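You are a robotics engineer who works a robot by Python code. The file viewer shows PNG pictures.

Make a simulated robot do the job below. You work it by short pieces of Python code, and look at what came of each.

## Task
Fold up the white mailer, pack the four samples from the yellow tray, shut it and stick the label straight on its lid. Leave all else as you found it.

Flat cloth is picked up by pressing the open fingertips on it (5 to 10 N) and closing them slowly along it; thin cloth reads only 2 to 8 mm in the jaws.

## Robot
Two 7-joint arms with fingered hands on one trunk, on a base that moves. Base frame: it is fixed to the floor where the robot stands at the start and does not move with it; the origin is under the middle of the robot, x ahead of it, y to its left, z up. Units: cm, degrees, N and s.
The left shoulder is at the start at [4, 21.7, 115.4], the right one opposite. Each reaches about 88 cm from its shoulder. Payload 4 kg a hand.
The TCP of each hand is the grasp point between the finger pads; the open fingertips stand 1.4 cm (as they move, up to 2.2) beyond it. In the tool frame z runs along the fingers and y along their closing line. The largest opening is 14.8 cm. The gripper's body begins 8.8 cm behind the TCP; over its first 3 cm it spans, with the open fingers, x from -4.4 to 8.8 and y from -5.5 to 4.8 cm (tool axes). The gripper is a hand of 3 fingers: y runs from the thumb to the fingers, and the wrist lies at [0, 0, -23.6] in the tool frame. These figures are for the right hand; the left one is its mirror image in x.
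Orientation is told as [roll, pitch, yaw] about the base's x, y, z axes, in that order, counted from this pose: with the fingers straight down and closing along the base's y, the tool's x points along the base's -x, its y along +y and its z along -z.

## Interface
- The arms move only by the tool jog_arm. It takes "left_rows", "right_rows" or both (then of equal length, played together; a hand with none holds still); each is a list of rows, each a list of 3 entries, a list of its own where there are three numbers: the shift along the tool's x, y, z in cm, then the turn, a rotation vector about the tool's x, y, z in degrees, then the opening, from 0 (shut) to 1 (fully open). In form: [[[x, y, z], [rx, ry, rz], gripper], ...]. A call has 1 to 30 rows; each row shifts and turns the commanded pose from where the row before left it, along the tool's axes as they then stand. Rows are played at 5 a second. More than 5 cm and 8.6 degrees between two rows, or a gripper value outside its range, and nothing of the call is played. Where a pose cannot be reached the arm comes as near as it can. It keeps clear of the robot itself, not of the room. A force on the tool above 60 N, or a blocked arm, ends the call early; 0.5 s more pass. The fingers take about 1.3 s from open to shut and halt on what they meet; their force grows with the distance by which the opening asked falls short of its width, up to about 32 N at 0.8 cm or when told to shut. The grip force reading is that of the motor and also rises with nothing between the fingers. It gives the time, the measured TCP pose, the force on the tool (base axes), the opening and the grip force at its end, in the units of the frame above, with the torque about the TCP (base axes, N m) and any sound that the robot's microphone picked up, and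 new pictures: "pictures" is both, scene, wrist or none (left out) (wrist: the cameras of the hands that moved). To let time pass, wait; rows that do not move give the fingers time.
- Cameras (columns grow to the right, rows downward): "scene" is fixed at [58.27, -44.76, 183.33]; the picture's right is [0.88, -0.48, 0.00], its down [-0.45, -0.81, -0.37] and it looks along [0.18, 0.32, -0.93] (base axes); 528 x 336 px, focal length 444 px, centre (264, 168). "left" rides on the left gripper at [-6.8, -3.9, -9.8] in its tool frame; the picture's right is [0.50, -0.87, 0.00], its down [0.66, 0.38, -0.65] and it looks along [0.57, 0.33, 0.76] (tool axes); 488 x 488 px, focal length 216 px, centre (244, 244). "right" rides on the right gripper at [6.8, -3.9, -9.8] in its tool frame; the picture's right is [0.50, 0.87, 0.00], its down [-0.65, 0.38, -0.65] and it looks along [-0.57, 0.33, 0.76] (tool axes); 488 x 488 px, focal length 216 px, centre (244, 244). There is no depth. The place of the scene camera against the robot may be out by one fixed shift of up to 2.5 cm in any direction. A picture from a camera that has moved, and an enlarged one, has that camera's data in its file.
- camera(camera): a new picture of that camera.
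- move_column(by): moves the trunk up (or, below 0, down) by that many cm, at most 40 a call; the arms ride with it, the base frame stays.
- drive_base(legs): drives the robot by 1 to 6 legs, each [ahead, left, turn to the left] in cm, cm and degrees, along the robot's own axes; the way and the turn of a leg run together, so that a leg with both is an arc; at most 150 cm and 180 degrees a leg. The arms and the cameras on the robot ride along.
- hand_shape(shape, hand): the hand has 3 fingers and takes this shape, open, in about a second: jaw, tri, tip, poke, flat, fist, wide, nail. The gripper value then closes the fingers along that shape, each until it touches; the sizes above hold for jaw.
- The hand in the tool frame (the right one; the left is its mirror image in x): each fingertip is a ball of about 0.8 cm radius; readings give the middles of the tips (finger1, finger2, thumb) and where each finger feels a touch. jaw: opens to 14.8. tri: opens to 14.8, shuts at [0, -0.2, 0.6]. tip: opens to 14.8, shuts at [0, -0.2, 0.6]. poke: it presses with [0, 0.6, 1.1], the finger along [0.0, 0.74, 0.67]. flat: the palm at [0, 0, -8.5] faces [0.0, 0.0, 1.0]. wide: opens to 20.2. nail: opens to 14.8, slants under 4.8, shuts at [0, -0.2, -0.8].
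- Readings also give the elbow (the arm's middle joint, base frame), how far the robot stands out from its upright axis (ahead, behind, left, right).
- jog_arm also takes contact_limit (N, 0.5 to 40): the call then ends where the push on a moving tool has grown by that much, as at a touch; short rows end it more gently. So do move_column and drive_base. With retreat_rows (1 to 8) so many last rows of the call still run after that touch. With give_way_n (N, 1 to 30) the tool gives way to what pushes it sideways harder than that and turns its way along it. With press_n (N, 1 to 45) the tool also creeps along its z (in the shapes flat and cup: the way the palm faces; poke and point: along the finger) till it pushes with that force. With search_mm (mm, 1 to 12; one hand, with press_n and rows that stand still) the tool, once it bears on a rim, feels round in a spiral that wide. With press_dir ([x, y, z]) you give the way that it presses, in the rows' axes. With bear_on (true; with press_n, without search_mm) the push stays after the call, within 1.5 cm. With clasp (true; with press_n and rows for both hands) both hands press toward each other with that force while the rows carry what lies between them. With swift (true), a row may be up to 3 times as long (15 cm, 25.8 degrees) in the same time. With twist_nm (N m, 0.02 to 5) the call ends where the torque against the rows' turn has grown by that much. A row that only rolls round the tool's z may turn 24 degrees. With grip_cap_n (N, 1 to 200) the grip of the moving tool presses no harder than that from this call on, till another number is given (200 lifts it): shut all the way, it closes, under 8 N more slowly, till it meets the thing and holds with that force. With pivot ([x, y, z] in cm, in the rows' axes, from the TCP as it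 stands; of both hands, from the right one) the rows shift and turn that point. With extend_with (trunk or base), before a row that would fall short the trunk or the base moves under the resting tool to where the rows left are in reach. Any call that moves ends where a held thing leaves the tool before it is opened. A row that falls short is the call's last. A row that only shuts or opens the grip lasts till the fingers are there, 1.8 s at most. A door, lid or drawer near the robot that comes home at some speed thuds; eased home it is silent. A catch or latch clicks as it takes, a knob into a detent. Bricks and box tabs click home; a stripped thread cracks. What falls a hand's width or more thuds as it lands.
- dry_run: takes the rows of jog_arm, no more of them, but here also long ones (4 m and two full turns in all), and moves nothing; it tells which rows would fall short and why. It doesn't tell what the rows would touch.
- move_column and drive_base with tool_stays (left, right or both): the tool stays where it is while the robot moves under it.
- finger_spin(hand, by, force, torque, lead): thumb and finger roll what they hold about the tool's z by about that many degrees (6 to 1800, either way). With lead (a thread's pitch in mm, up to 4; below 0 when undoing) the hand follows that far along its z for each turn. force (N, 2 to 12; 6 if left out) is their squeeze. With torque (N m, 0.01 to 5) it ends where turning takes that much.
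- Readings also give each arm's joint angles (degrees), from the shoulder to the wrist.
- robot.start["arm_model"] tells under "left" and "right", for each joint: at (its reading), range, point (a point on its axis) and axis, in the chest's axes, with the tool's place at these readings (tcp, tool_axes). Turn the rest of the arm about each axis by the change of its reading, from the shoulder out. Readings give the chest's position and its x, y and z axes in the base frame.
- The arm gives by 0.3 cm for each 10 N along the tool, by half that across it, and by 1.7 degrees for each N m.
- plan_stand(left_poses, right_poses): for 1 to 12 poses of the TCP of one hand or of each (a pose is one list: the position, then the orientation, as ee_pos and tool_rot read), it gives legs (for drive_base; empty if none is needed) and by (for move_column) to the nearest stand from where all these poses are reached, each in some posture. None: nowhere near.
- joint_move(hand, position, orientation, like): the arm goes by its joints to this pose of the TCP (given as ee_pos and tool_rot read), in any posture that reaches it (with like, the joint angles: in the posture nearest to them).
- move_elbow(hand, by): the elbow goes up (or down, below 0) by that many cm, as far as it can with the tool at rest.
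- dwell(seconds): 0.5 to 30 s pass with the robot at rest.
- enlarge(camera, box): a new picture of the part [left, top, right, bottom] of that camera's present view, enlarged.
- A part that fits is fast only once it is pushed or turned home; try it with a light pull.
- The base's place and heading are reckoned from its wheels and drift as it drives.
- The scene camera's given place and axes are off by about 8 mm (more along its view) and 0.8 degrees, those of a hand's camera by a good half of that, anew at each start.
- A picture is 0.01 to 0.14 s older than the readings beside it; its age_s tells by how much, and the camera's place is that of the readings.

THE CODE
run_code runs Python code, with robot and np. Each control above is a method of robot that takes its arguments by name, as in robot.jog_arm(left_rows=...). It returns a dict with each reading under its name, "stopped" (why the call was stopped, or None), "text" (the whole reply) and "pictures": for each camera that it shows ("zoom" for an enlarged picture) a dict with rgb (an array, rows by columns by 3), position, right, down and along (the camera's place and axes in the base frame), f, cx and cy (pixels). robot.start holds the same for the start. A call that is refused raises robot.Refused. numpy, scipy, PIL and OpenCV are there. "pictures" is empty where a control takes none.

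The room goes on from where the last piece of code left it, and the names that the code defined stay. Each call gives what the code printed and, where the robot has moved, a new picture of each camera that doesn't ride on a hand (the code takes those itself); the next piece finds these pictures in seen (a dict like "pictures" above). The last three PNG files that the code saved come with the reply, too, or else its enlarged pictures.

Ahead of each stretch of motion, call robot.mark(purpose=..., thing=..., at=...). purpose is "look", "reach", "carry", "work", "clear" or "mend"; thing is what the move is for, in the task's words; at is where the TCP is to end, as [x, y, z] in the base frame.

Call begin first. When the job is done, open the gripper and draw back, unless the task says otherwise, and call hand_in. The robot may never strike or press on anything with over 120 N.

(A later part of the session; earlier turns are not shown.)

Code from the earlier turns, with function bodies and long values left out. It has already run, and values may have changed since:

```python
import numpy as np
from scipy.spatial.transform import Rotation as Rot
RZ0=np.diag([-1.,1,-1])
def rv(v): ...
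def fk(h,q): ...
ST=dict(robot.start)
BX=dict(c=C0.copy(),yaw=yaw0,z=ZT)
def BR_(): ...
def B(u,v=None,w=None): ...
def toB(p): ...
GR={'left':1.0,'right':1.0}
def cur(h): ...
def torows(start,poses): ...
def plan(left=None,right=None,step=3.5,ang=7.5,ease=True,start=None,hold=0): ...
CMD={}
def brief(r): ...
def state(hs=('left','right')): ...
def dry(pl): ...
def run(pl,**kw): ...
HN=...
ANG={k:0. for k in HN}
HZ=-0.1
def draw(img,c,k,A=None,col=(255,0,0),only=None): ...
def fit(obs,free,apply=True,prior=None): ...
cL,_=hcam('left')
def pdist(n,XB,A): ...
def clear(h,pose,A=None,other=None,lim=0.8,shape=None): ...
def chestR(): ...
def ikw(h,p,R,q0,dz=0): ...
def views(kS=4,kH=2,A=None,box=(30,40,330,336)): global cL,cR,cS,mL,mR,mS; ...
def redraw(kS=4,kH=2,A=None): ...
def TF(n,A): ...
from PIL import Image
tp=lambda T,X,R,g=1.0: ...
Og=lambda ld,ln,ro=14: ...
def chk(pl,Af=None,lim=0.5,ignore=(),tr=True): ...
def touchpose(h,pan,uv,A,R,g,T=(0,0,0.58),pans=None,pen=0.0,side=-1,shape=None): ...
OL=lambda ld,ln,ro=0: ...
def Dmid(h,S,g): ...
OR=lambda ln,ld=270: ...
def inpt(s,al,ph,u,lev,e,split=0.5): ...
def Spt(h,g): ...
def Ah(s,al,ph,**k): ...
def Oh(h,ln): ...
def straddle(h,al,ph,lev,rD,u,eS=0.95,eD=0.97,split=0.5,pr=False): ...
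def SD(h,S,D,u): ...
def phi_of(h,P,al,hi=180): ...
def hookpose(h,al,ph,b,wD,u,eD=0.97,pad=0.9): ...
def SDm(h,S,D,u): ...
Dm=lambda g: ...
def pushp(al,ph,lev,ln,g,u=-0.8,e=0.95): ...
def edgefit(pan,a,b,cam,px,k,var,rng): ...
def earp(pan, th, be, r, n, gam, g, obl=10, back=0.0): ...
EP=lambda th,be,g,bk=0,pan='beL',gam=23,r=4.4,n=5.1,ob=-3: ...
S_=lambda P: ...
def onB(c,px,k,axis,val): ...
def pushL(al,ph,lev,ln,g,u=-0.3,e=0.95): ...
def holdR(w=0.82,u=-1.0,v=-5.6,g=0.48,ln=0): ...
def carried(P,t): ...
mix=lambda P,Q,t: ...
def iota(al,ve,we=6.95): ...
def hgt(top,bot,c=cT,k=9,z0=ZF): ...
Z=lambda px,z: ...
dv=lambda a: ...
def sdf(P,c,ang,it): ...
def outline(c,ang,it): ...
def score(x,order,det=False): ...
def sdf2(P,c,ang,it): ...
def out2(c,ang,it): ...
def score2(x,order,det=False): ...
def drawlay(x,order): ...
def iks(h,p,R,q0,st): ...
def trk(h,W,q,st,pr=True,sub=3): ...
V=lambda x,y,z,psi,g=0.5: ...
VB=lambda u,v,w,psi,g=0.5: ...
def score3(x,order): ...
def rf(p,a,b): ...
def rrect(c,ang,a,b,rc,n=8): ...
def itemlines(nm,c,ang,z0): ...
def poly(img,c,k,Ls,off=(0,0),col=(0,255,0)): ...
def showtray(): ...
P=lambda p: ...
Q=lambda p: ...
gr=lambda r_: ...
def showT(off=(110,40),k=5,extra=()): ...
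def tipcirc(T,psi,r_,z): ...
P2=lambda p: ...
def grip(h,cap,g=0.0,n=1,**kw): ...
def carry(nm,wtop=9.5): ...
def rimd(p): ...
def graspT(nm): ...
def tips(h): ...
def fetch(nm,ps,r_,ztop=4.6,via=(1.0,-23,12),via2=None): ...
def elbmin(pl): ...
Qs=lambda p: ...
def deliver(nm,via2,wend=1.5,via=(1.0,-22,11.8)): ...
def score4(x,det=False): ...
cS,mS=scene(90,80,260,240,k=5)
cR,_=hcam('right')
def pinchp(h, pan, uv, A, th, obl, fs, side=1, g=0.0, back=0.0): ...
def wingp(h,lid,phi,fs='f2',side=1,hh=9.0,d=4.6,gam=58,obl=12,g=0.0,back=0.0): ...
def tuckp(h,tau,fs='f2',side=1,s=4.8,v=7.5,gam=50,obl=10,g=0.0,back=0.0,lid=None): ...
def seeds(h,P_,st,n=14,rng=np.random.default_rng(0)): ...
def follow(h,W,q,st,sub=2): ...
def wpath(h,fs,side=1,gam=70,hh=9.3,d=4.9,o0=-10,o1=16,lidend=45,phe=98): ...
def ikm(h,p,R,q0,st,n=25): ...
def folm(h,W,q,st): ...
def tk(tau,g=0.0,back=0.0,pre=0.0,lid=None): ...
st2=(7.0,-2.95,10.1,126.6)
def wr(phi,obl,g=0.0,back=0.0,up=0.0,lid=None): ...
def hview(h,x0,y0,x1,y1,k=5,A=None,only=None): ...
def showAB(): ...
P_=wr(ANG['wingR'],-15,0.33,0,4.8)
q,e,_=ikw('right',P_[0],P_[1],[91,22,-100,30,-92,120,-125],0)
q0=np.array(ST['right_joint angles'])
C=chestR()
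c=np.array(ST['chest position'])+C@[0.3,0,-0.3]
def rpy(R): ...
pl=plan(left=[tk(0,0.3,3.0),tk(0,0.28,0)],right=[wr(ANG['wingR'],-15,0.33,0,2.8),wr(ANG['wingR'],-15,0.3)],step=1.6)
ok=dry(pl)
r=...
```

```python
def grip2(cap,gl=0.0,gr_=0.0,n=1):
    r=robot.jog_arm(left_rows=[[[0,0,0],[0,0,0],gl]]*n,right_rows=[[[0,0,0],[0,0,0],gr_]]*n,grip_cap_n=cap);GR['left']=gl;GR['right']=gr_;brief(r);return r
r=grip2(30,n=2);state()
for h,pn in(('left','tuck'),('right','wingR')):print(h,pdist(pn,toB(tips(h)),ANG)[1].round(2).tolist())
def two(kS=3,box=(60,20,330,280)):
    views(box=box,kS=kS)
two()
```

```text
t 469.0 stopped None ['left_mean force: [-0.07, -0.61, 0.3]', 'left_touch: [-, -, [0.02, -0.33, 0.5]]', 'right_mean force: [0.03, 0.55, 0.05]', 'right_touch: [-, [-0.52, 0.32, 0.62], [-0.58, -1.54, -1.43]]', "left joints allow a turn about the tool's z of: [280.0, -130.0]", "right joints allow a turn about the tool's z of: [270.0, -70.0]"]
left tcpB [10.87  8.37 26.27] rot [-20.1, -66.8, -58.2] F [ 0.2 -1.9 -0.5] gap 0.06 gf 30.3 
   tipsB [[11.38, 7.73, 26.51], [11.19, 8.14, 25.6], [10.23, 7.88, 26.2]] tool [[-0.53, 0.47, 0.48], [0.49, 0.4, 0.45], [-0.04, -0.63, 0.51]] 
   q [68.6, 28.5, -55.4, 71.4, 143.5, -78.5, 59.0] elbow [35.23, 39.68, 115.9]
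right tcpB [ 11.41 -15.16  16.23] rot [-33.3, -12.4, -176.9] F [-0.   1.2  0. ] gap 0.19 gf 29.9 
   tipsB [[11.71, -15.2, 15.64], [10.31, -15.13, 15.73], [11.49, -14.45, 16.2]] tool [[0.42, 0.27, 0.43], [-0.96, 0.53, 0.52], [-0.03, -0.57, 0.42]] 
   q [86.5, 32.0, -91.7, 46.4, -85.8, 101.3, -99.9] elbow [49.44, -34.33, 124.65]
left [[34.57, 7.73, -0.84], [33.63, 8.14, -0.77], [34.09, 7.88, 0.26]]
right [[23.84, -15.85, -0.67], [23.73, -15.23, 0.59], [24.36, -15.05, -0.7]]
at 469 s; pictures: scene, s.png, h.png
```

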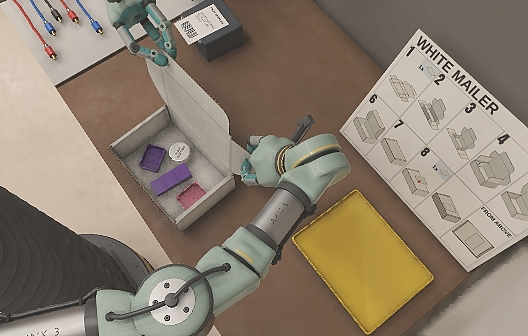

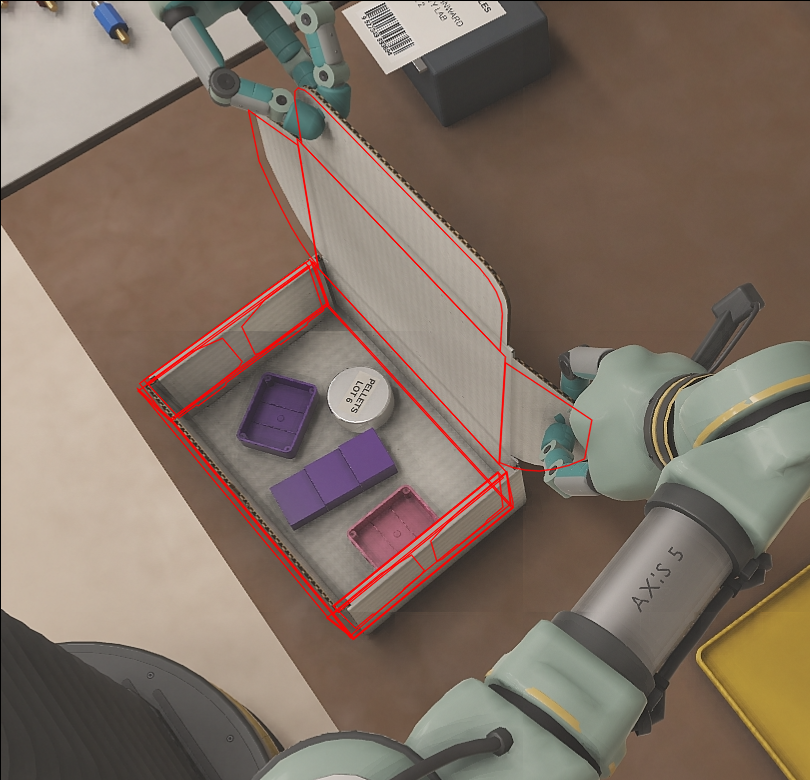

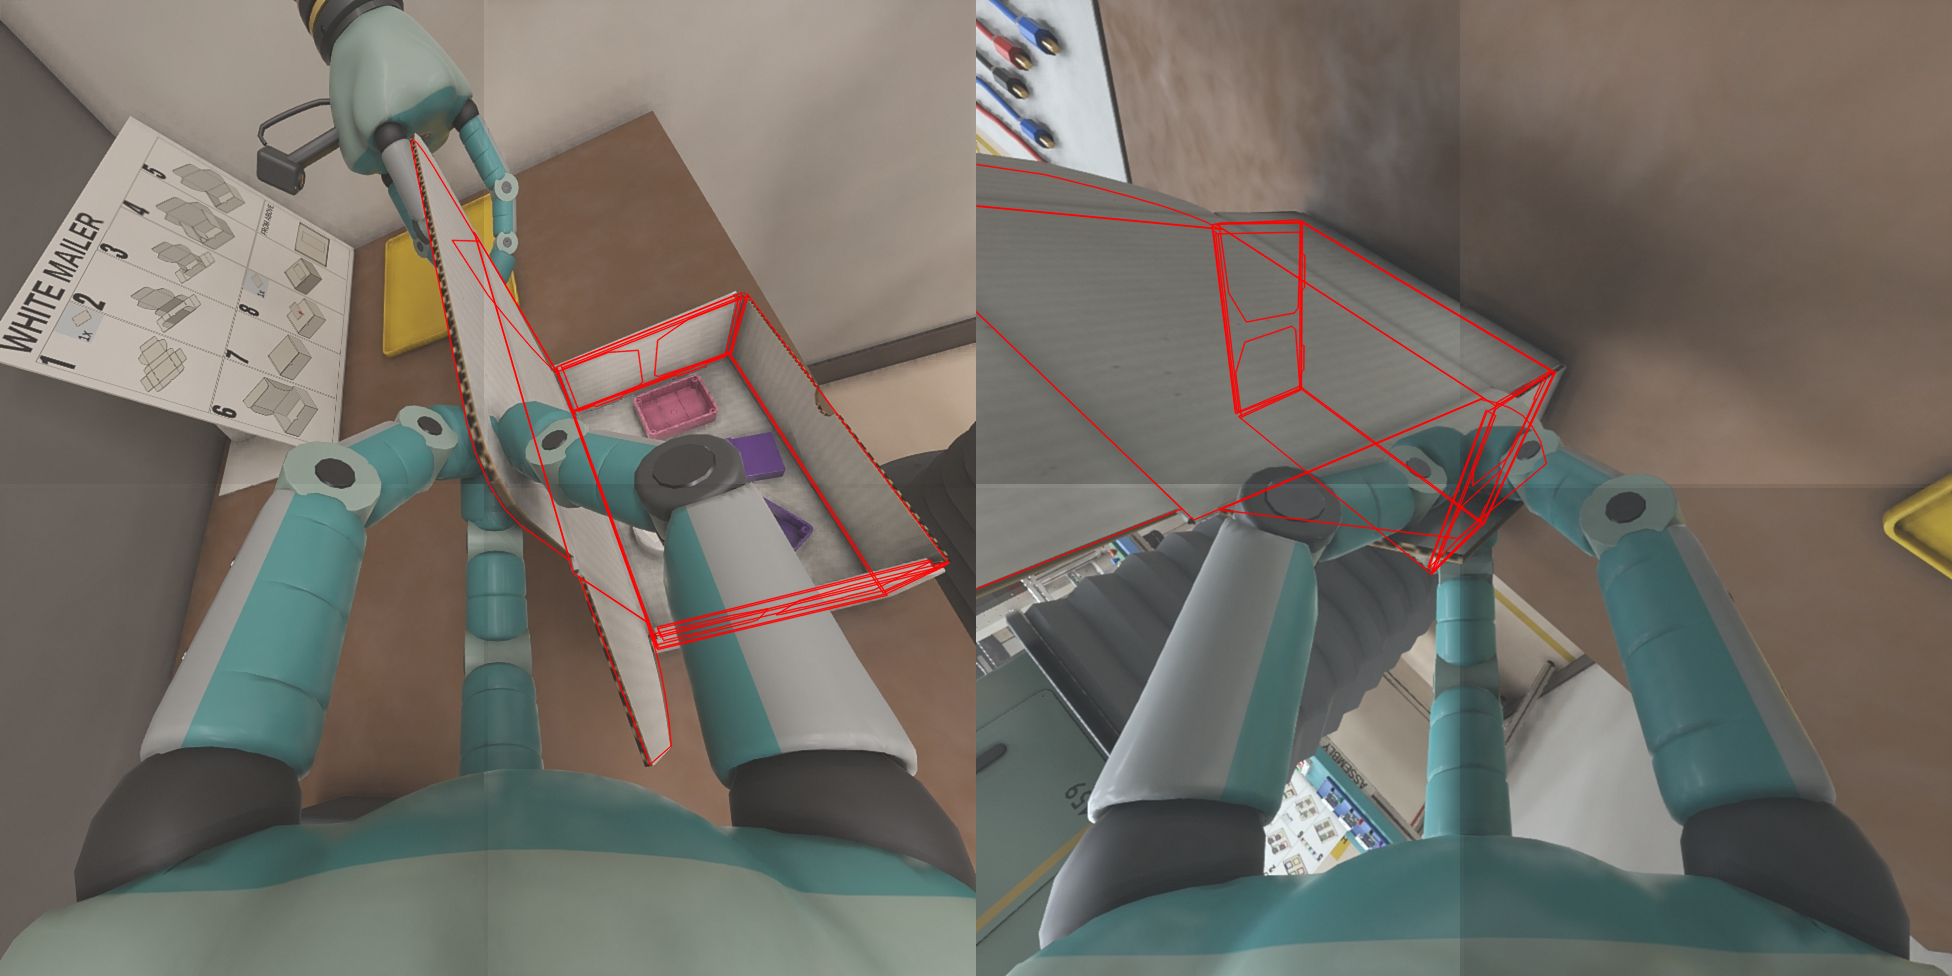

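```python
def axis(pan,A=None):
    par,p_,a_=HN[pan];R_,t_=TF(par,dict(ANG,**(A or {})));return B(R_@np.array([*p_,HZ])+t_),BR_()@R_@np.array([*a_,0.])
def about(P_,pan,dth,A=None,shift=(0,0,0),g=None):
    o_,a_=axis(pan,A);Rr=rv(a_*dth);return (o_+Rr@(P_[0]-o_)+np.array(shift),Rr@P_[1],P_[2] if g is None else g)
BX['c']=BX['c']+dv(13)*0.12
L0=cur('left');hdir=BR_()@TF('lid',ANG)[0][:,0]
tkr=lambda ta,pre=0.15,g=0.0:about(L0,'tuck',ta,shift=-hdir*pre,g=g)
pf=plan(left=[tkr(a) for a in np.arange(10,126,10)],ang=6.5);okf=dry(pf)
pl=plan(left=[tkr(a) for a in np.arange(10,71,10)],ang=6.5);ok=dry(pl)
if ok and okf:
    robot.mark(purpose="work",thing="tuck flap of the white mailer",at=[float(a) for a in tkr(122)[0]])
    r=run(pl);state();print(ST['left_torque']);ANG['tuck']=66;two()
```

```text
rows 21 | every row is in reach
rows 13 | every row is in reach
t 472.4 stopped None ['left_touch: [-, [0.35, 0.38, 0.48], [0.08, -0.11, 0.46]]', 'right_touch: [-, [-0.52, 0.13, 0.63], [-0.7, -1.39, -1.53]]', "left joints allow a turn about the tool's z of: [180.0, -230.0]"]
   left err [-0.4  -0.1   0.74] 0.5
left tcpB [ 5.48  8.27 24.6 ] rot [79.7, -25.5, -143.1] F [-1.1 -4.4  9.5] gap 0.02 gf 29.9 
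   tipsB [[5.66, 7.59, 25.42], [6.37, 8.03, 24.85], [5.45, 7.78, 24.1]] tool [[-0.45, 0.81, 0.56], [0.54, 0.63, 0.47], [0.01, -0.46, 0.52]] 
   q [41.2, 33.8, -37.9, 107.0, 100.6, -47.2, 7.7] elbow [25.68, 41.71, 104.3]
right tcpB [ 11.07 -15.17  16.21] rot [-33.4, -12.2, -176.9] F [-0.4  1.7  0.3] gap 0.19 gf 30.2 
   tipsB [[11.33, -15.11, 15.66], [10.09, -15.14, 15.74], [11.16, -14.47, 16.18]] tool [[0.35, 0.18, 0.46], [-0.85, 0.48, 0.48], [-0.03, -0.57, 0.42]] 
   q [86.5, 31.7, -91.7, 45.7, -85.7, 101.5, -100.3] elbow [49.27, -34.62, 124.35]
[0.01, -0.08, 0.0]
at 472 s; pictures: scene, s.png, h.png
```

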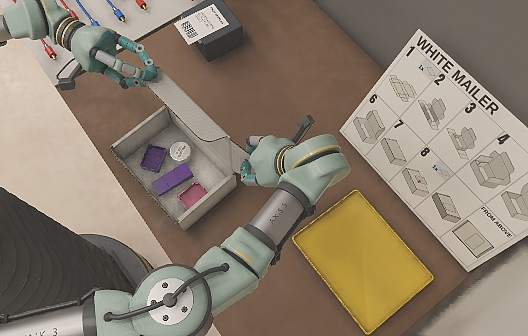

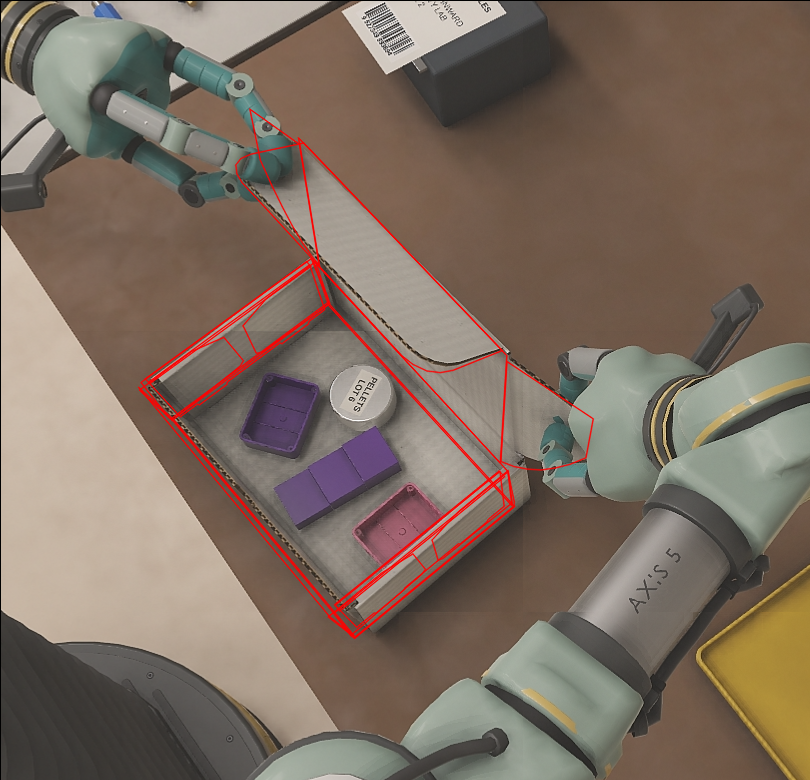

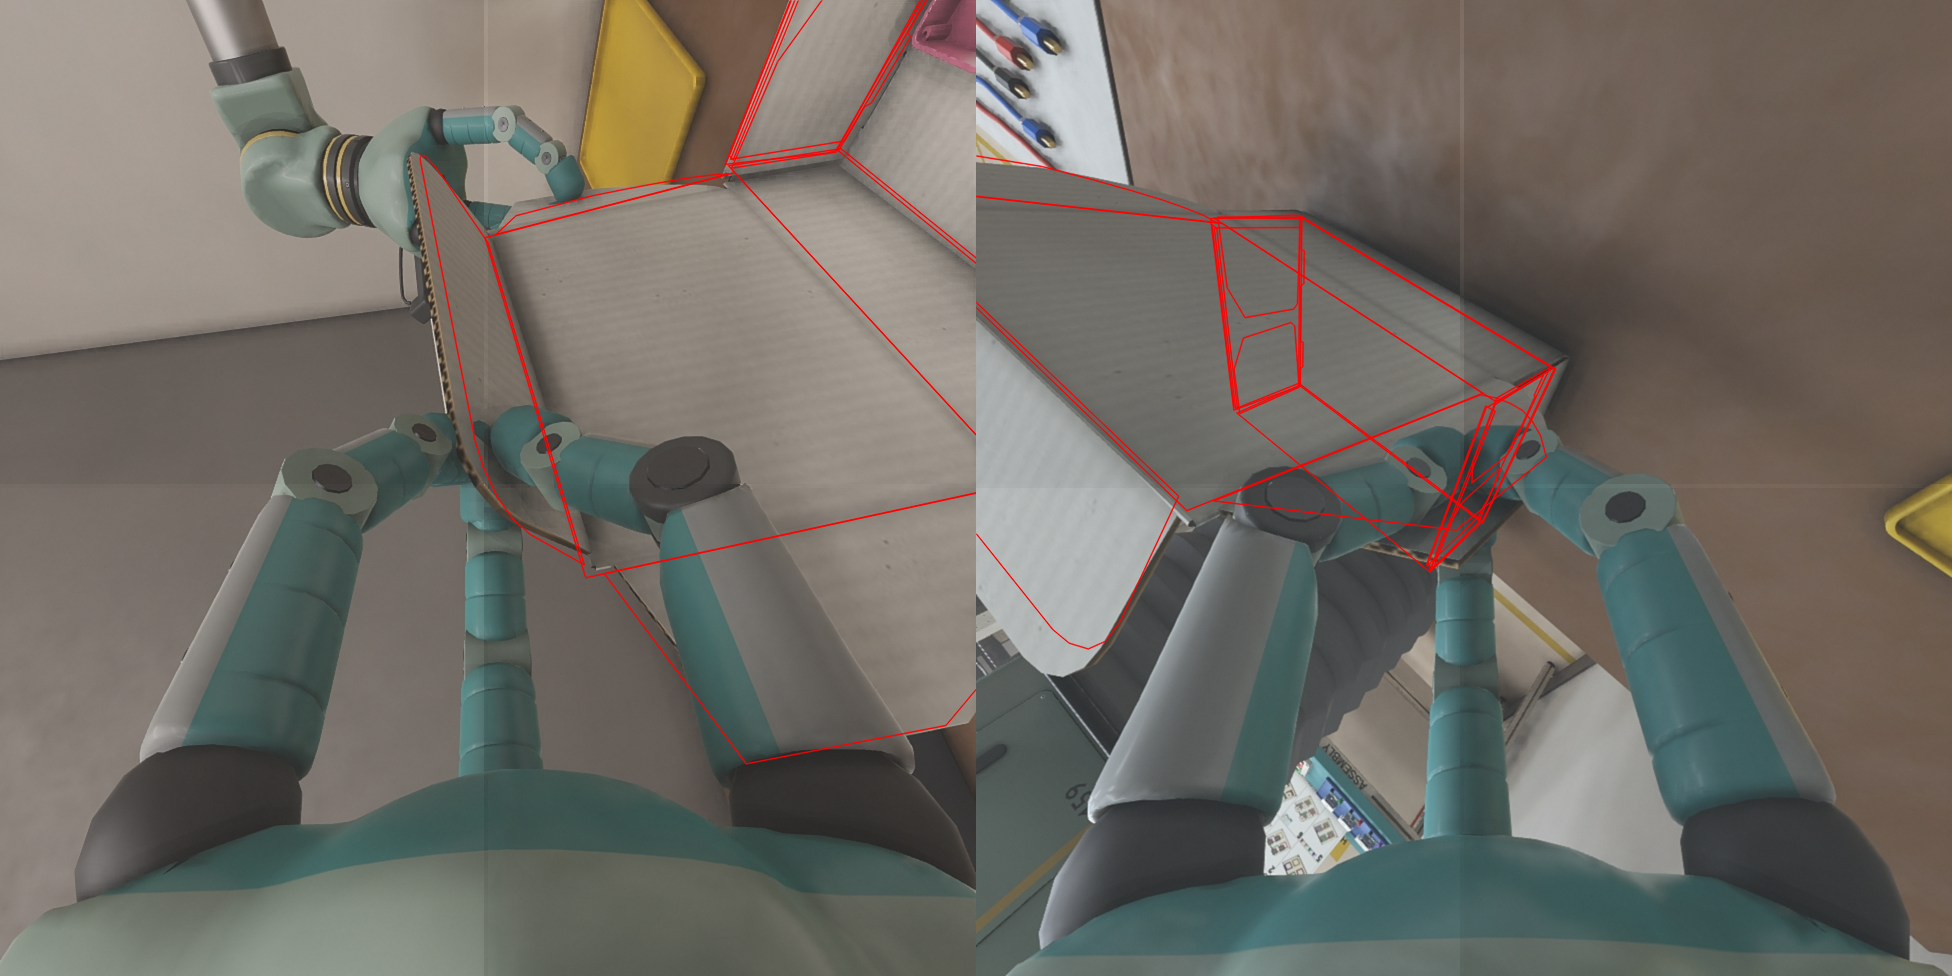

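```python
tkr2=lambda ta,pre=0.1,g=0.0:about(L0,'tuck',ta,shift=-hdir*pre+BR_()@[0.15,-0.15,0],g=g)
pl=plan(left=[tkr2(a) for a in np.arange(80,131,10)],ang=6.5,start={'left':CMD['left']});ok=dry(pl)
for a in(110,120,130):print(clear('left',tkr2(a),dict(tuck=a-8),lim=1.2))
if ok:
    r=run(pl);state();print(ST['left_torque']);ANG['tuck']=120;two()
```

```text
rows 11 | every row is in reach
f22~tuck -1.0o
f22~tuck -1.0o
th1~lid 0.9i, f22~tuck -1.0o, th0~wingL 0.7i
t 475.0 stopped None ['left_touch: [-, [0.35, 0.28, 0.5], [0.06, -0.21, 0.6]]', 'right_touch: [-, [-0.51, 0.32, 0.54], [-0.76, -1.51, -1.55]]', "left joints allow a turn about the tool's z of: [100.0, -290.0]"]
   left err [-0.32  0.2   0.32] 0.3
left tcpB [ 5.72  8.42 19.56] rot [103.8, 29.3, -141.6] F [-1.9  0.6  4.8] gap 0.01 gf 30.1 
   tipsB [[5.21, 7.79, 20.0], [6.01, 8.21, 20.3], [6.24, 8.01, 19.11]] tool [[-0.42, 0.64, 0.51], [0.52, 0.47, 0.44], [0.04, -0.66, 0.45]] 
   q [22.6, 14.7, -15.5, 91.8, 125.9, -59.1, -88.9] elbow [21.42, 30.19, 95.01]
right tcpB [ 11.12 -15.21  16.17] rot [-33.4, -12.2, -176.8] F [ 0.3 -0.6  0.3] gap 0.19 gf 29.6 
   tipsB [[11.32, -15.24, 15.56], [10.02, -15.18, 15.68], [11.2, -14.51, 16.14]] tool [[0.33, 0.3, 0.46], [-0.96, 0.52, 0.51], [-0.03, -0.57, 0.42]] 
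   q [86.5, 31.8, -91.7, 45.8, -85.7, 101.5, -100.3] elbow [49.27, -34.62, 124.35]
[0.05, -0.08, 0.01]
at 475 s; pictures: scene, s.png, h.png
```

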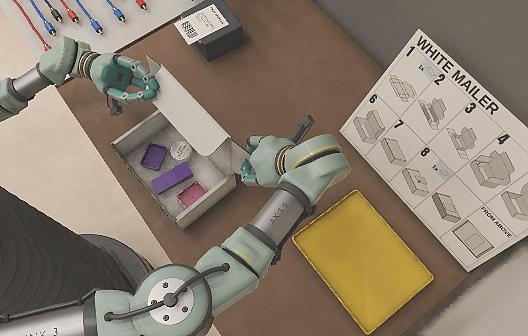

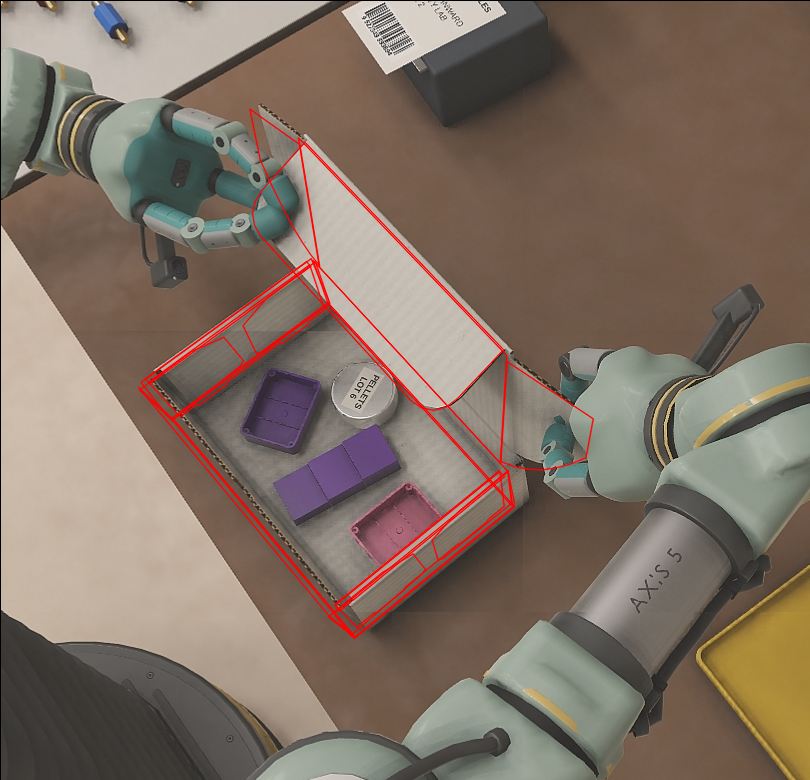

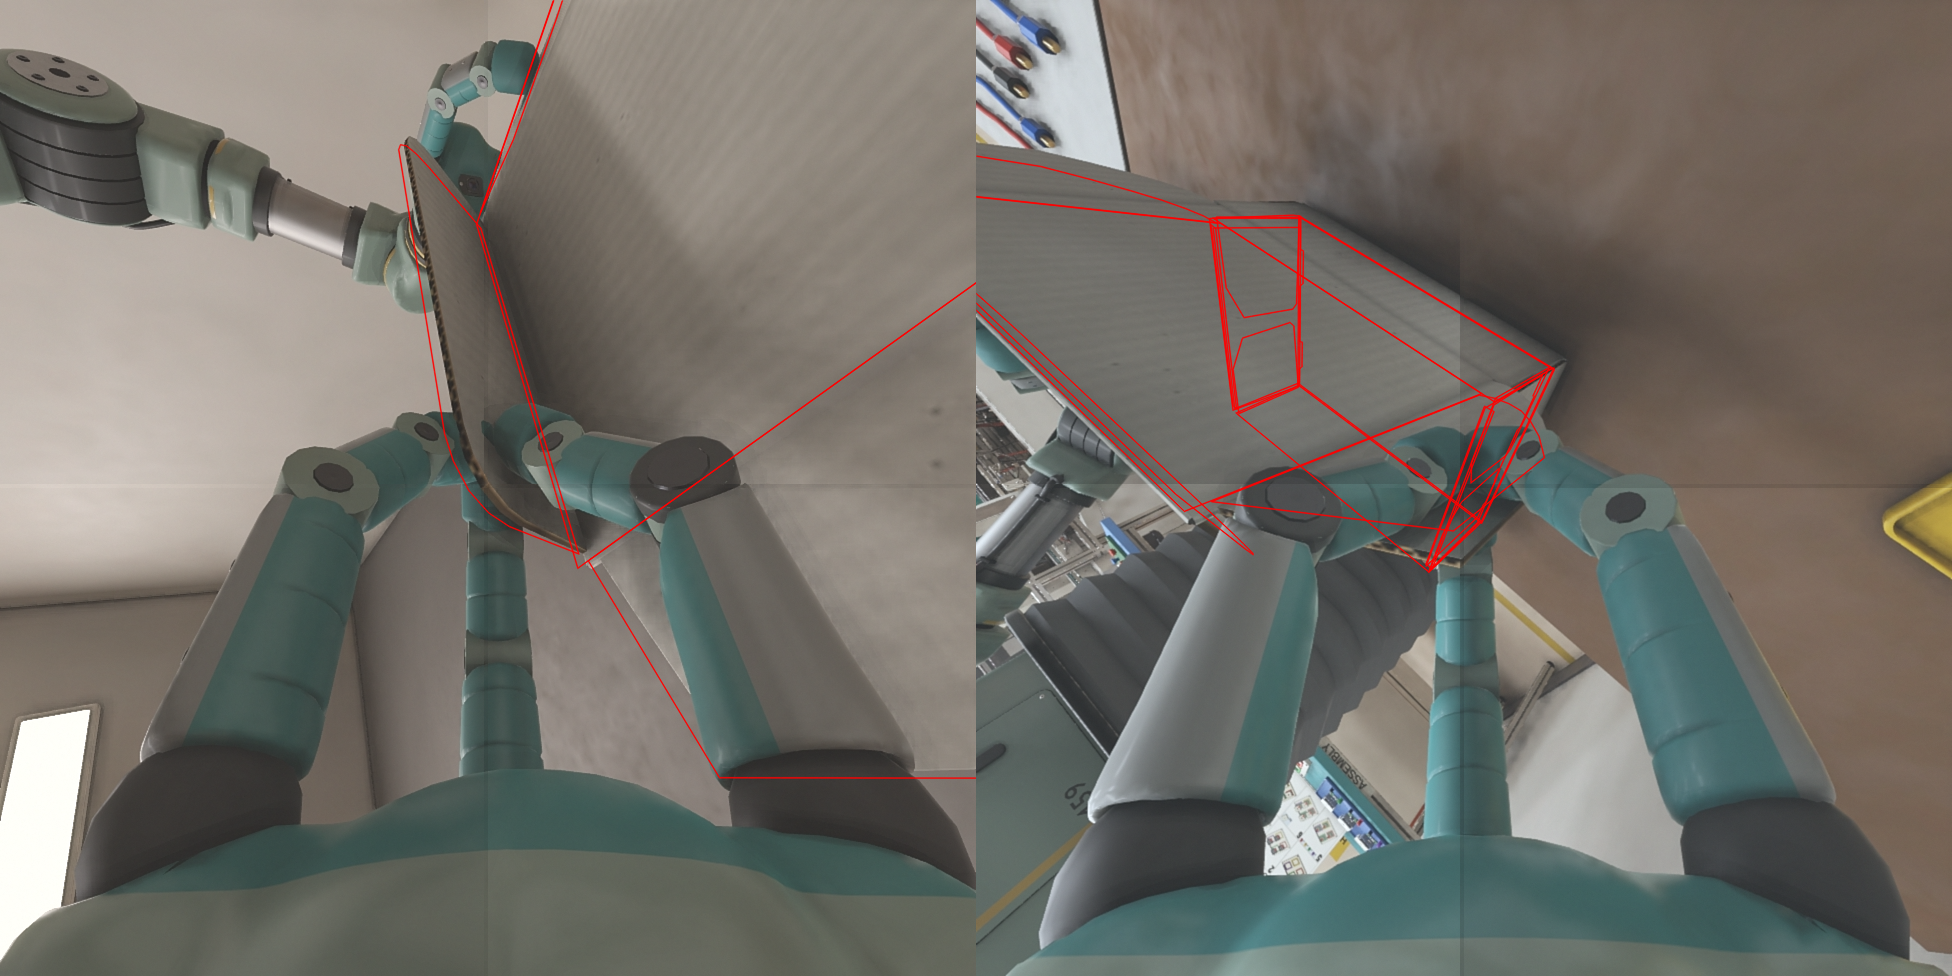

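```python
tkr3=lambda ta,g=0.0:about(L0,'tuck',ta,shift=BR_()@[0.2,-0.1,0.0],g=g)
W=[tkr3(a) for a in(120,110,100,90)]+[tkr3(82,0.12),tkr3(74,0.3)]
pl=plan(left=W,ang=7,start={'left':CMD['left']},hold=1);ok=dry(pl)
robot.mark(purpose="clear",thing="tuck flap of the white mailer",at=[float(a) for a in tkr3(74)[0]])
if ok:
    r=run(pl);state();print(ST['left_torque']);ANG['tuck']=70;two()
```

```text
rows 11 | every row is in reach
t 477.7 stopped None ['right_touch: [-, [-0.49, 0.18, 0.62], [-0.67, -1.45, -1.52]]', "left joints allow a turn about the tool's z of: [180.0, -230.0]"]
   left err [-0.29  0.12  0.11] 0.2
left tcpB [ 5.66  8.39 23.83] rot [81.1, -22.2, -143.3] F [ 1.2 -0.4 -0.2] gap 4.51 gf 0.1 
   tipsB [[4.28, 6.85, 26.01], [8.79, 8.89, 24.14], [4.7, 7.82, 20.98]] tool [[-2.57, 1.42, 0.64], [2.72, 1.56, 0.58], [0.05, -3.0, 0.6]] 
   q [40.2, 34.1, -38.7, 107.1, 99.4, -44.2, 2.6] elbow [25.26, 41.58, 104.14]
right tcpB [ 11.25 -15.2   16.2 ] rot [-33.4, -12.2, -176.8] F [ 0.2  0.2 -0.2] gap 0.19 gf 29.6 
   tipsB [[11.6, -15.14, 15.63], [10.15, -15.17, 15.71], [11.33, -14.5, 16.17]] tool [[0.45, 0.17, 0.47], [-0.96, 0.52, 0.51], [-0.03, -0.57, 0.42]] 
   q [86.5, 32.0, -91.7, 46.1, -85.7, 101.4, -100.1] elbow [49.34, -34.23, 124.72]
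[0.01, 0.0, -0.01]
at 478 s; pictures: scene, s.png, h.png
```

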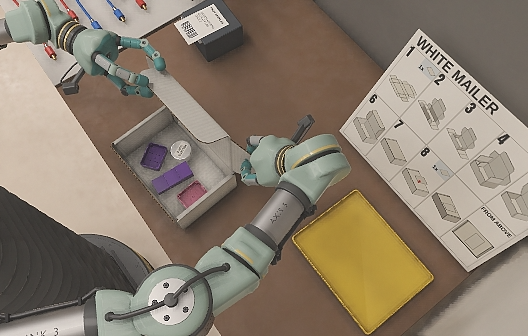

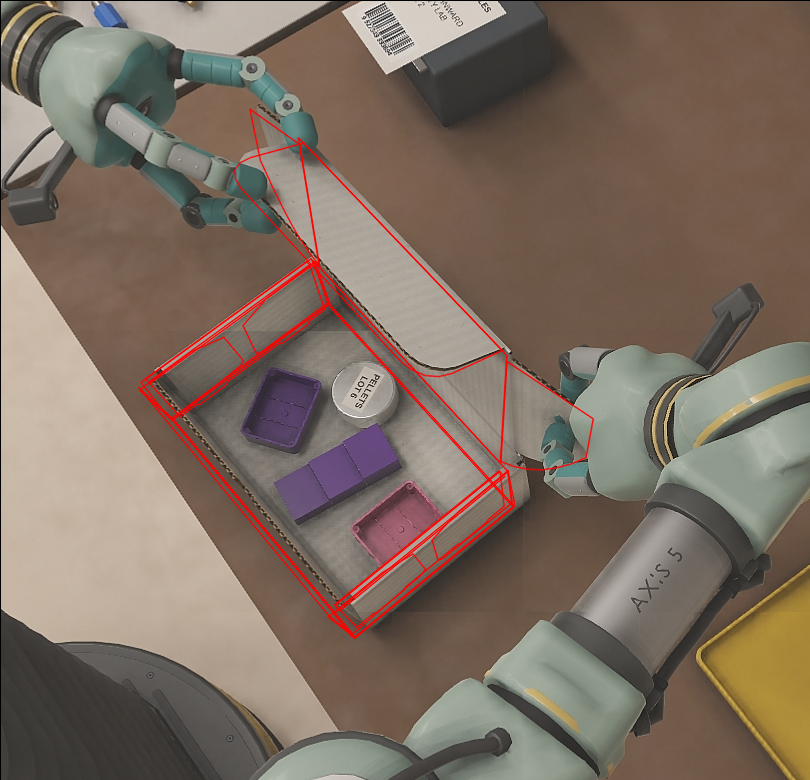

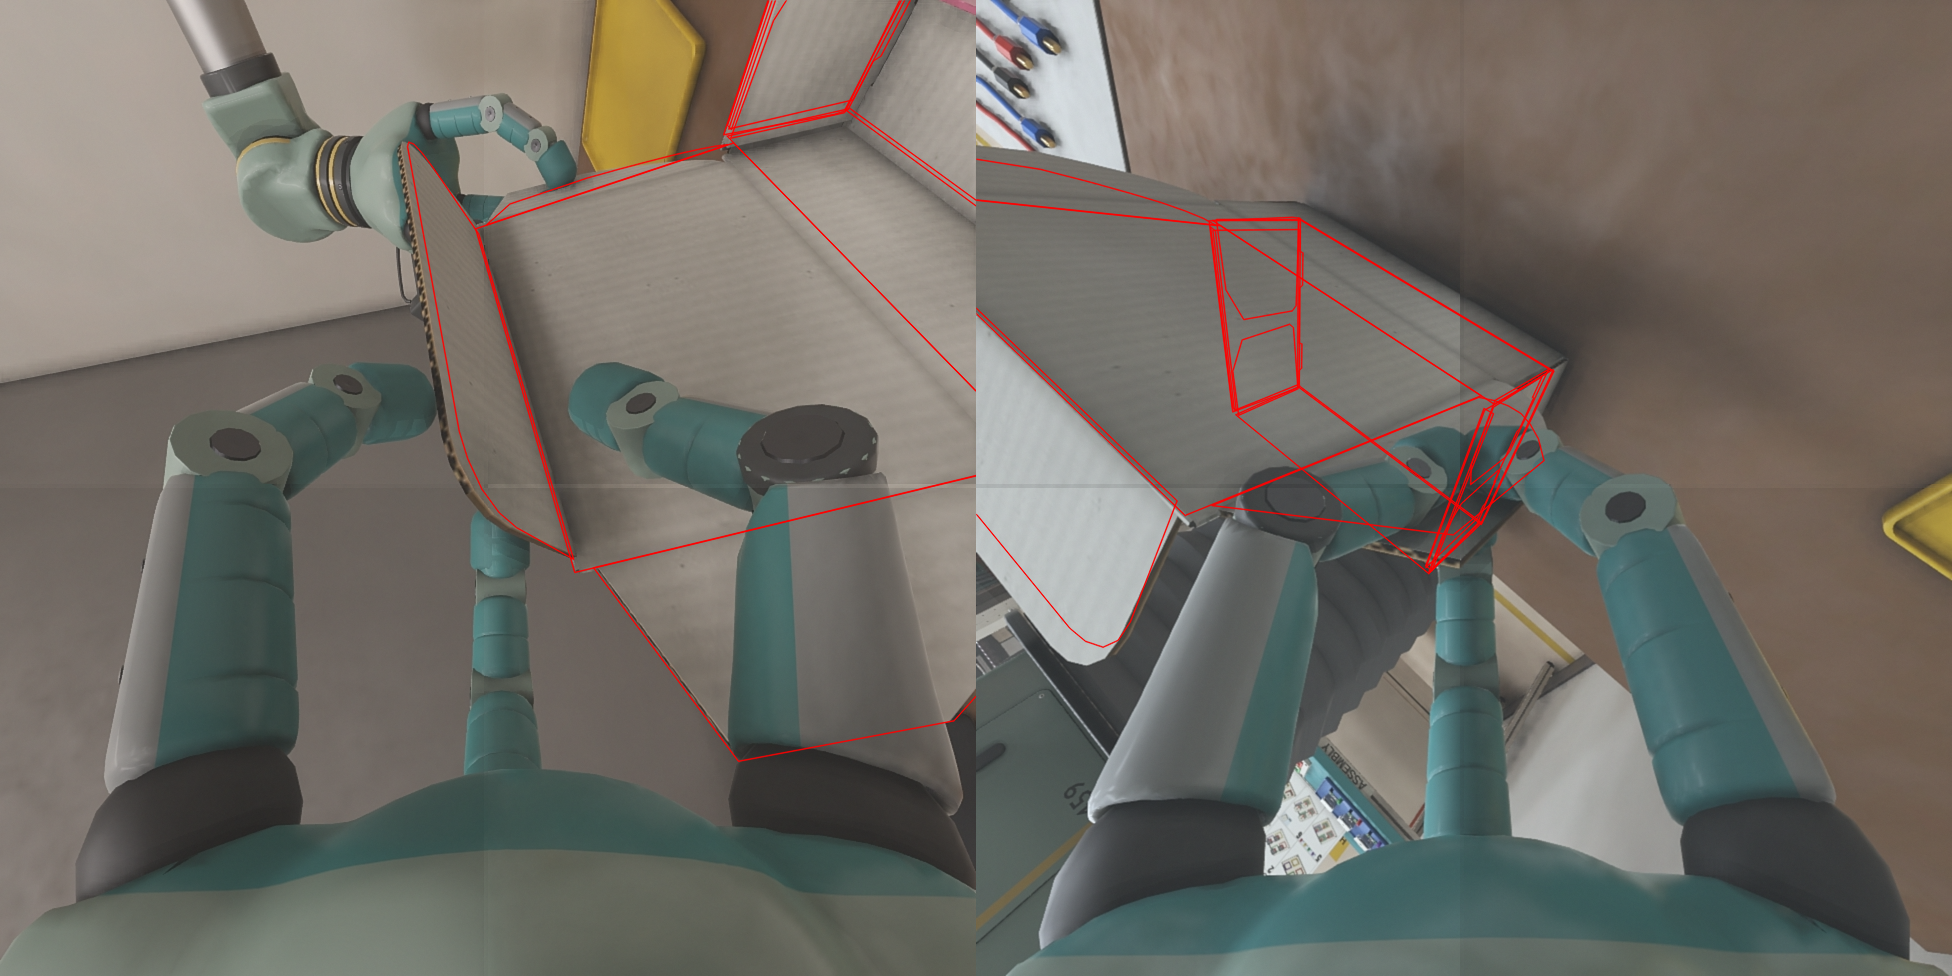

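```python
obs=[('lid',(29.57,10.67,-0.1),cL,(580,570),2),('tuck',(36.03,-8.2),cL,(406,143),2),('lid',(29.57,-10.67),cL,(483,230),2),('wingL',(26.73,16.8),cL,(739,757),2),('wingL',(21.24,16.8),cL,(950,720),2),('base',(7.55,-10.9),cL,(847,122),2),
('back',(14.64,11.5,-0.22),cR,(1216-976,202),2),('back',(7.65,-11.5,-0.22),cR,(1565-976,358),2),('back',(7.65,11.5,-0.22),cR,(1302-976,203),2),('lid',(29.57,-10.67,-0.1),cR,(1186-976,523),2),('wingR',(26.73,-16.8,-0.1),cR,(1461-976,563),2),
('front',(-14.64,11.5,-0.1),cS,(148,382),3),('front',(-14.64,-11.5,-0.1),cS,(343,607),3)]
fit(obs,['x','y','yaw','back','lid','tuck','wingL','wingR','front'],prior={'back':(87,1.5),'front':(86,1.5),'wingL':(0,3)});redraw(3,2)
```

```text
{'x': np.float64(57.9), 'y': np.float64(-0.76), 'yaw': np.float64(12.5), 'back': np.float64(87.21), 'lid': np.float64(-2.38), 'tuck': np.float64(67.85), 'wingL': np.float64(5.74), 'wingR': np.float64(-16.13), 'front': np.float64(87.94)} res cm [0.32 0.05 0.63 0.11 0.25 0.37 0.34 0.42 0.36 0.18 0.16 0.22 0.29]
at 478 s; pictures: s.png, h.png
```

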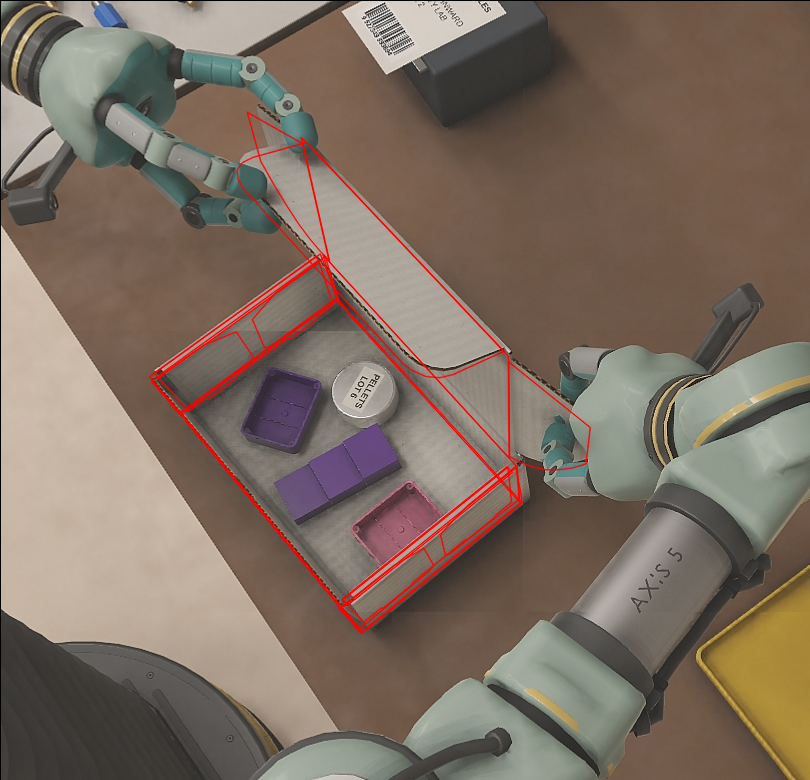

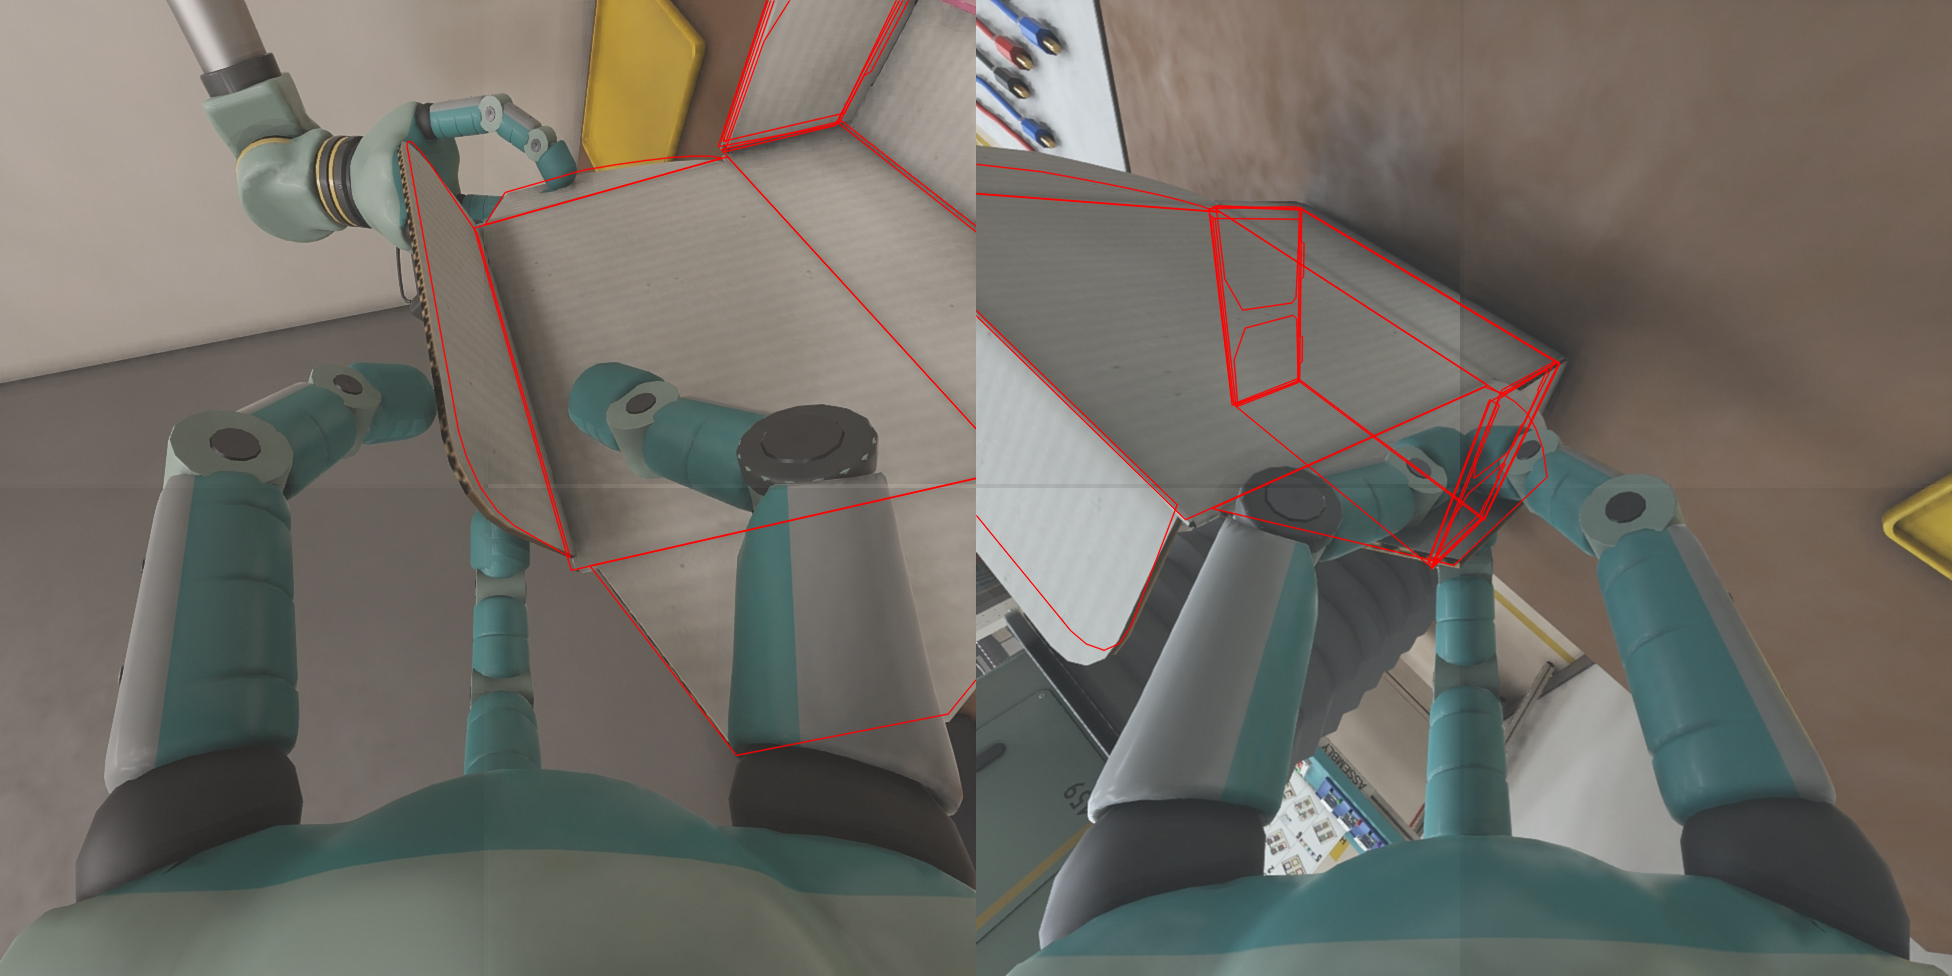

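```python
ANG.update(wingL=0,tuck=65,wingR=-20,lid=-3)
WLp=dict(hh=9.7,d=4.6,gam=65)
def wl(phi,obl,g=0.0,back=0.0,up=0.0,lid=None):
    l_=ANG['lid'] if lid is None else lid;P_=wingp('left',l_,phi,'f1',1,WLp['hh'],WLp['d'],WLp['gam'],obl,0.0,back);Rl,_=TF('lid',dict(ANG,lid=l_));return (P_[0]+BR_()@Rl[:,0]*up,P_[1],g)
W=[wl(a,-8+22*a/99) for a in np.linspace(0,99,6)]+[wl(99,14,lid=l_) for l_ in(10,22,34,42,48)]
f_=folm('left',W,[77,27,-70,78,119,-103,-33],st2);print([int(a[3].min()) for a in f_],f_[0][0].round(),f_[5][0].round(),f_[-1][0].round(),f_[-1][2][3].round(),f_[-1][2][5].round())
for l_,P_ in((-3,W[5]),(34,W[-3]),(48,W[-1])):print(l_,clear('left',P_,dict(lid=l_,wingL=99,wingR=98),other=wr(112,16) if l_<0 else None,lim=1.2))
pL=cur('left');bk=lambda P_,d_:(P_[0]-P_[1][:,2]*d_,P_[1],P_[2])
a0=bk(pL,4.5);aL=wl(0,-8,0.32,0,5.8);m1=mix(a0,aL,0.5);m1=(B(6.0,16.5,25.0),m1[1],0.32)
pl=plan(left=[a0,m1,aL]);ok=dry(pl);chk(pl,lim=1.2);print(toB(a0[0]),toB(aL[0]))
```

```text
[45, 49, 49, 43, 40, 38, 24, 15, 11, 13, 15] [  75.   28.  -66.   79.  119. -100.  -37.] [ 87.  25. -88. 105.  97. -94.  89.] [  61.   22. -110.  128.   26. -129.  128.] [ 35.  35. 109.] [ 31.   8. 104.]
-3 f10~tuck 0.7i, f12~wingL -0.5i
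34 f10~tuck 0.7i, th2~wingL -0.5o
48 th0~front 0.4i, f10~tuck 0.7i, th0~feL 0.4o, th0~outL 0.0o, th0~topL 0.0o, th1~inL 0.3i, th2~wingL -0.5o
rows 15 | every row is in reach
0 L [ 4.3 10.  24.1] f22~tuck 0.1o
{'left': array([  79,   26,  -60,   78,  124, -111,  -30])}
[ 3.33930952 12.66741807 24.47337696] [ 9.68641709 15.52229089 22.83299394]
at 478 s; pictures: scene
```

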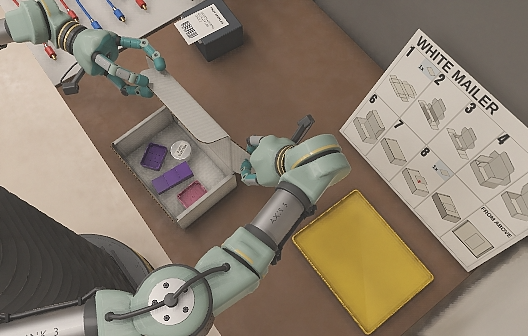

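```python
for hh,d,gam,ob in((10.3,4.6,65,18),(10.3,4.4,68,18),(10.0,4.6,68,20),(10.6,4.5,66,20)):
    WLp.update(hh=hh,d=d,gam=gam)
    print(hh,d,gam,ob,[', '.join(x for x in clear('left',wl(99,ob,lid=l_),dict(lid=l_,wingL=99),lim=1.0).split(', ') if 'wingL' not in x) for l_ in(44,48)])
WLp.update(hh=10.3,d=4.5,gam=67)
aL=wl(0,-8,0.32,0,5.3);m1=mix(a0,aL,0.5);m1=(B(6.0,16.5,25.0),m1[1],0.32)
W=[a0,m1,aL,wl(0,-8)]+[wl(a,-8+26*a/99) for a in np.linspace(0,99,8)[1:]]+[wl(99,18,lid=l_) for l_ in(5,14,22,30,36,41,46)]
t=robot.dry_run(left_rows=torows(cur('left'),W))['text'];print(len(W),t)
```

```text
10.3 4.6 65 18 ['f10~tuck 0.5i', 'th0~front 0.7i, f10~tuck 0.5i, th0~feL 0.8o, th0~outL 0.4o, th0~topL 0.4o, th1~inL 0.7i']
10.3 4.4 68 18 ['f10~tuck -0.1i', 'f10~tuck -0.1i, th0~outL 0.8o, th0~topL 0.8o']
10.0 4.6 68 20 ['f10~tuck 0.2i', 'th0~front 0.9i, f10~tuck 0.2i, th0~feL 0.9o, th0~outL 0.5o, th0~topL 0.5o, th1~inL 0.7i']
10.6 4.5 66 20 ['f10~tuck 0.2i', 'f10~tuck 0.2i, th0~outL 0.7o, th0~topL 0.8o']
18 every row is in reach
left fingertips at the last pose, as now bent (base frame): [[53.7, 5.8, 98.5], [54.5, 10.8, 99.9], [52.6, 9.6, 95.1]]
at 478 s; pictures: scene
```

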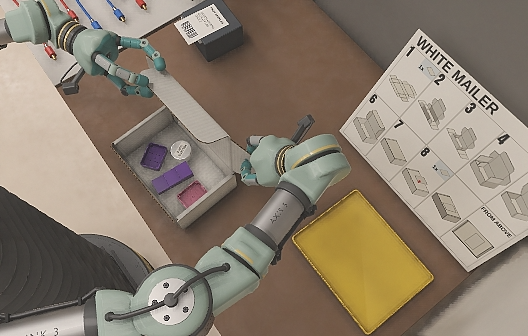

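```python
WLp.update(hh=10.2,d=4.6,gam=64)
aL=wl(0,-8,0.32,0,5.2);m1=mix(a0,aL,0.5);m1=(B(6.0,16.8,24.5),m1[1],0.32)
a0b=(a0[0]+BR_()@[0,0,0.3],a0[1],0.32)
pl=plan(left=[a0b,m1,aL]);ok=dry(pl);chk(pl,lim=0.8,tr=False)
robot.mark(purpose="reach",thing="left wing of the white mailer",at=[float(a) for a in wl(0,-8)[0]])
if ok:
    r=run(pl);state();two()
    cA,mA=hview('left',60,0,440,330,k=4);Image.fromarray(draw(mA,cA,4,only=['lid','tuck','wingL','back','outL'])).save('a.png')
```

```text
rows 15 | every row is in reach
0 L [ 4.3  9.9 24.2] f22~tuck 0.2o
{'left': array([ 40,  34, -39, 107,  99, -44,   3])}
t 481.1 stopped None ['right_touch: [-, [-0.52, 0.26, 0.57], [-0.7, -1.44, -1.55]]', "left joints allow a turn about the tool's z of: [160.0, -240.0]"]
   left err [0.21 0.02 0.13] 0.4
left tcpB [ 9.88 15.55 22.86] rot [22.3, 13.8, 168.1] F [0.7 0.1 0.8] gap 4.69 gf 0.0 
   tipsB [[6.7, 15.13, 22.25], [11.59, 12.95, 23.56], [11.39, 17.8, 21.23]] tool [[-2.79, 1.59, 0.59], [2.72, 1.56, 0.58], [0.04, -3.11, 0.55]] 
   q [78.3, 26.9, -59.2, 78.0, 124.0, -110.1, -31.1] elbow [37.25, 38.76, 121.23]
right tcpB [ 10.67 -15.09  16.2 ] rot [-33.4, -12.2, -176.8] F [-0.5 -0.3  0.1] gap 0.19 gf 29.9 
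   tipsB [[11.02, -15.03, 15.63], [9.57, -15.06, 15.71], [10.75, -14.39, 16.17]] tool [[0.45, 0.17, 0.47], [-0.96, 0.52, 0.51], [-0.03, -0.57, 0.42]] 
   q [86.5, 32.1, -91.6, 46.4, -85.7, 101.3, -99.9] elbow [49.25, -34.3, 124.44]
at 481 s; pictures: scene, s.png, h.png, a.png
```

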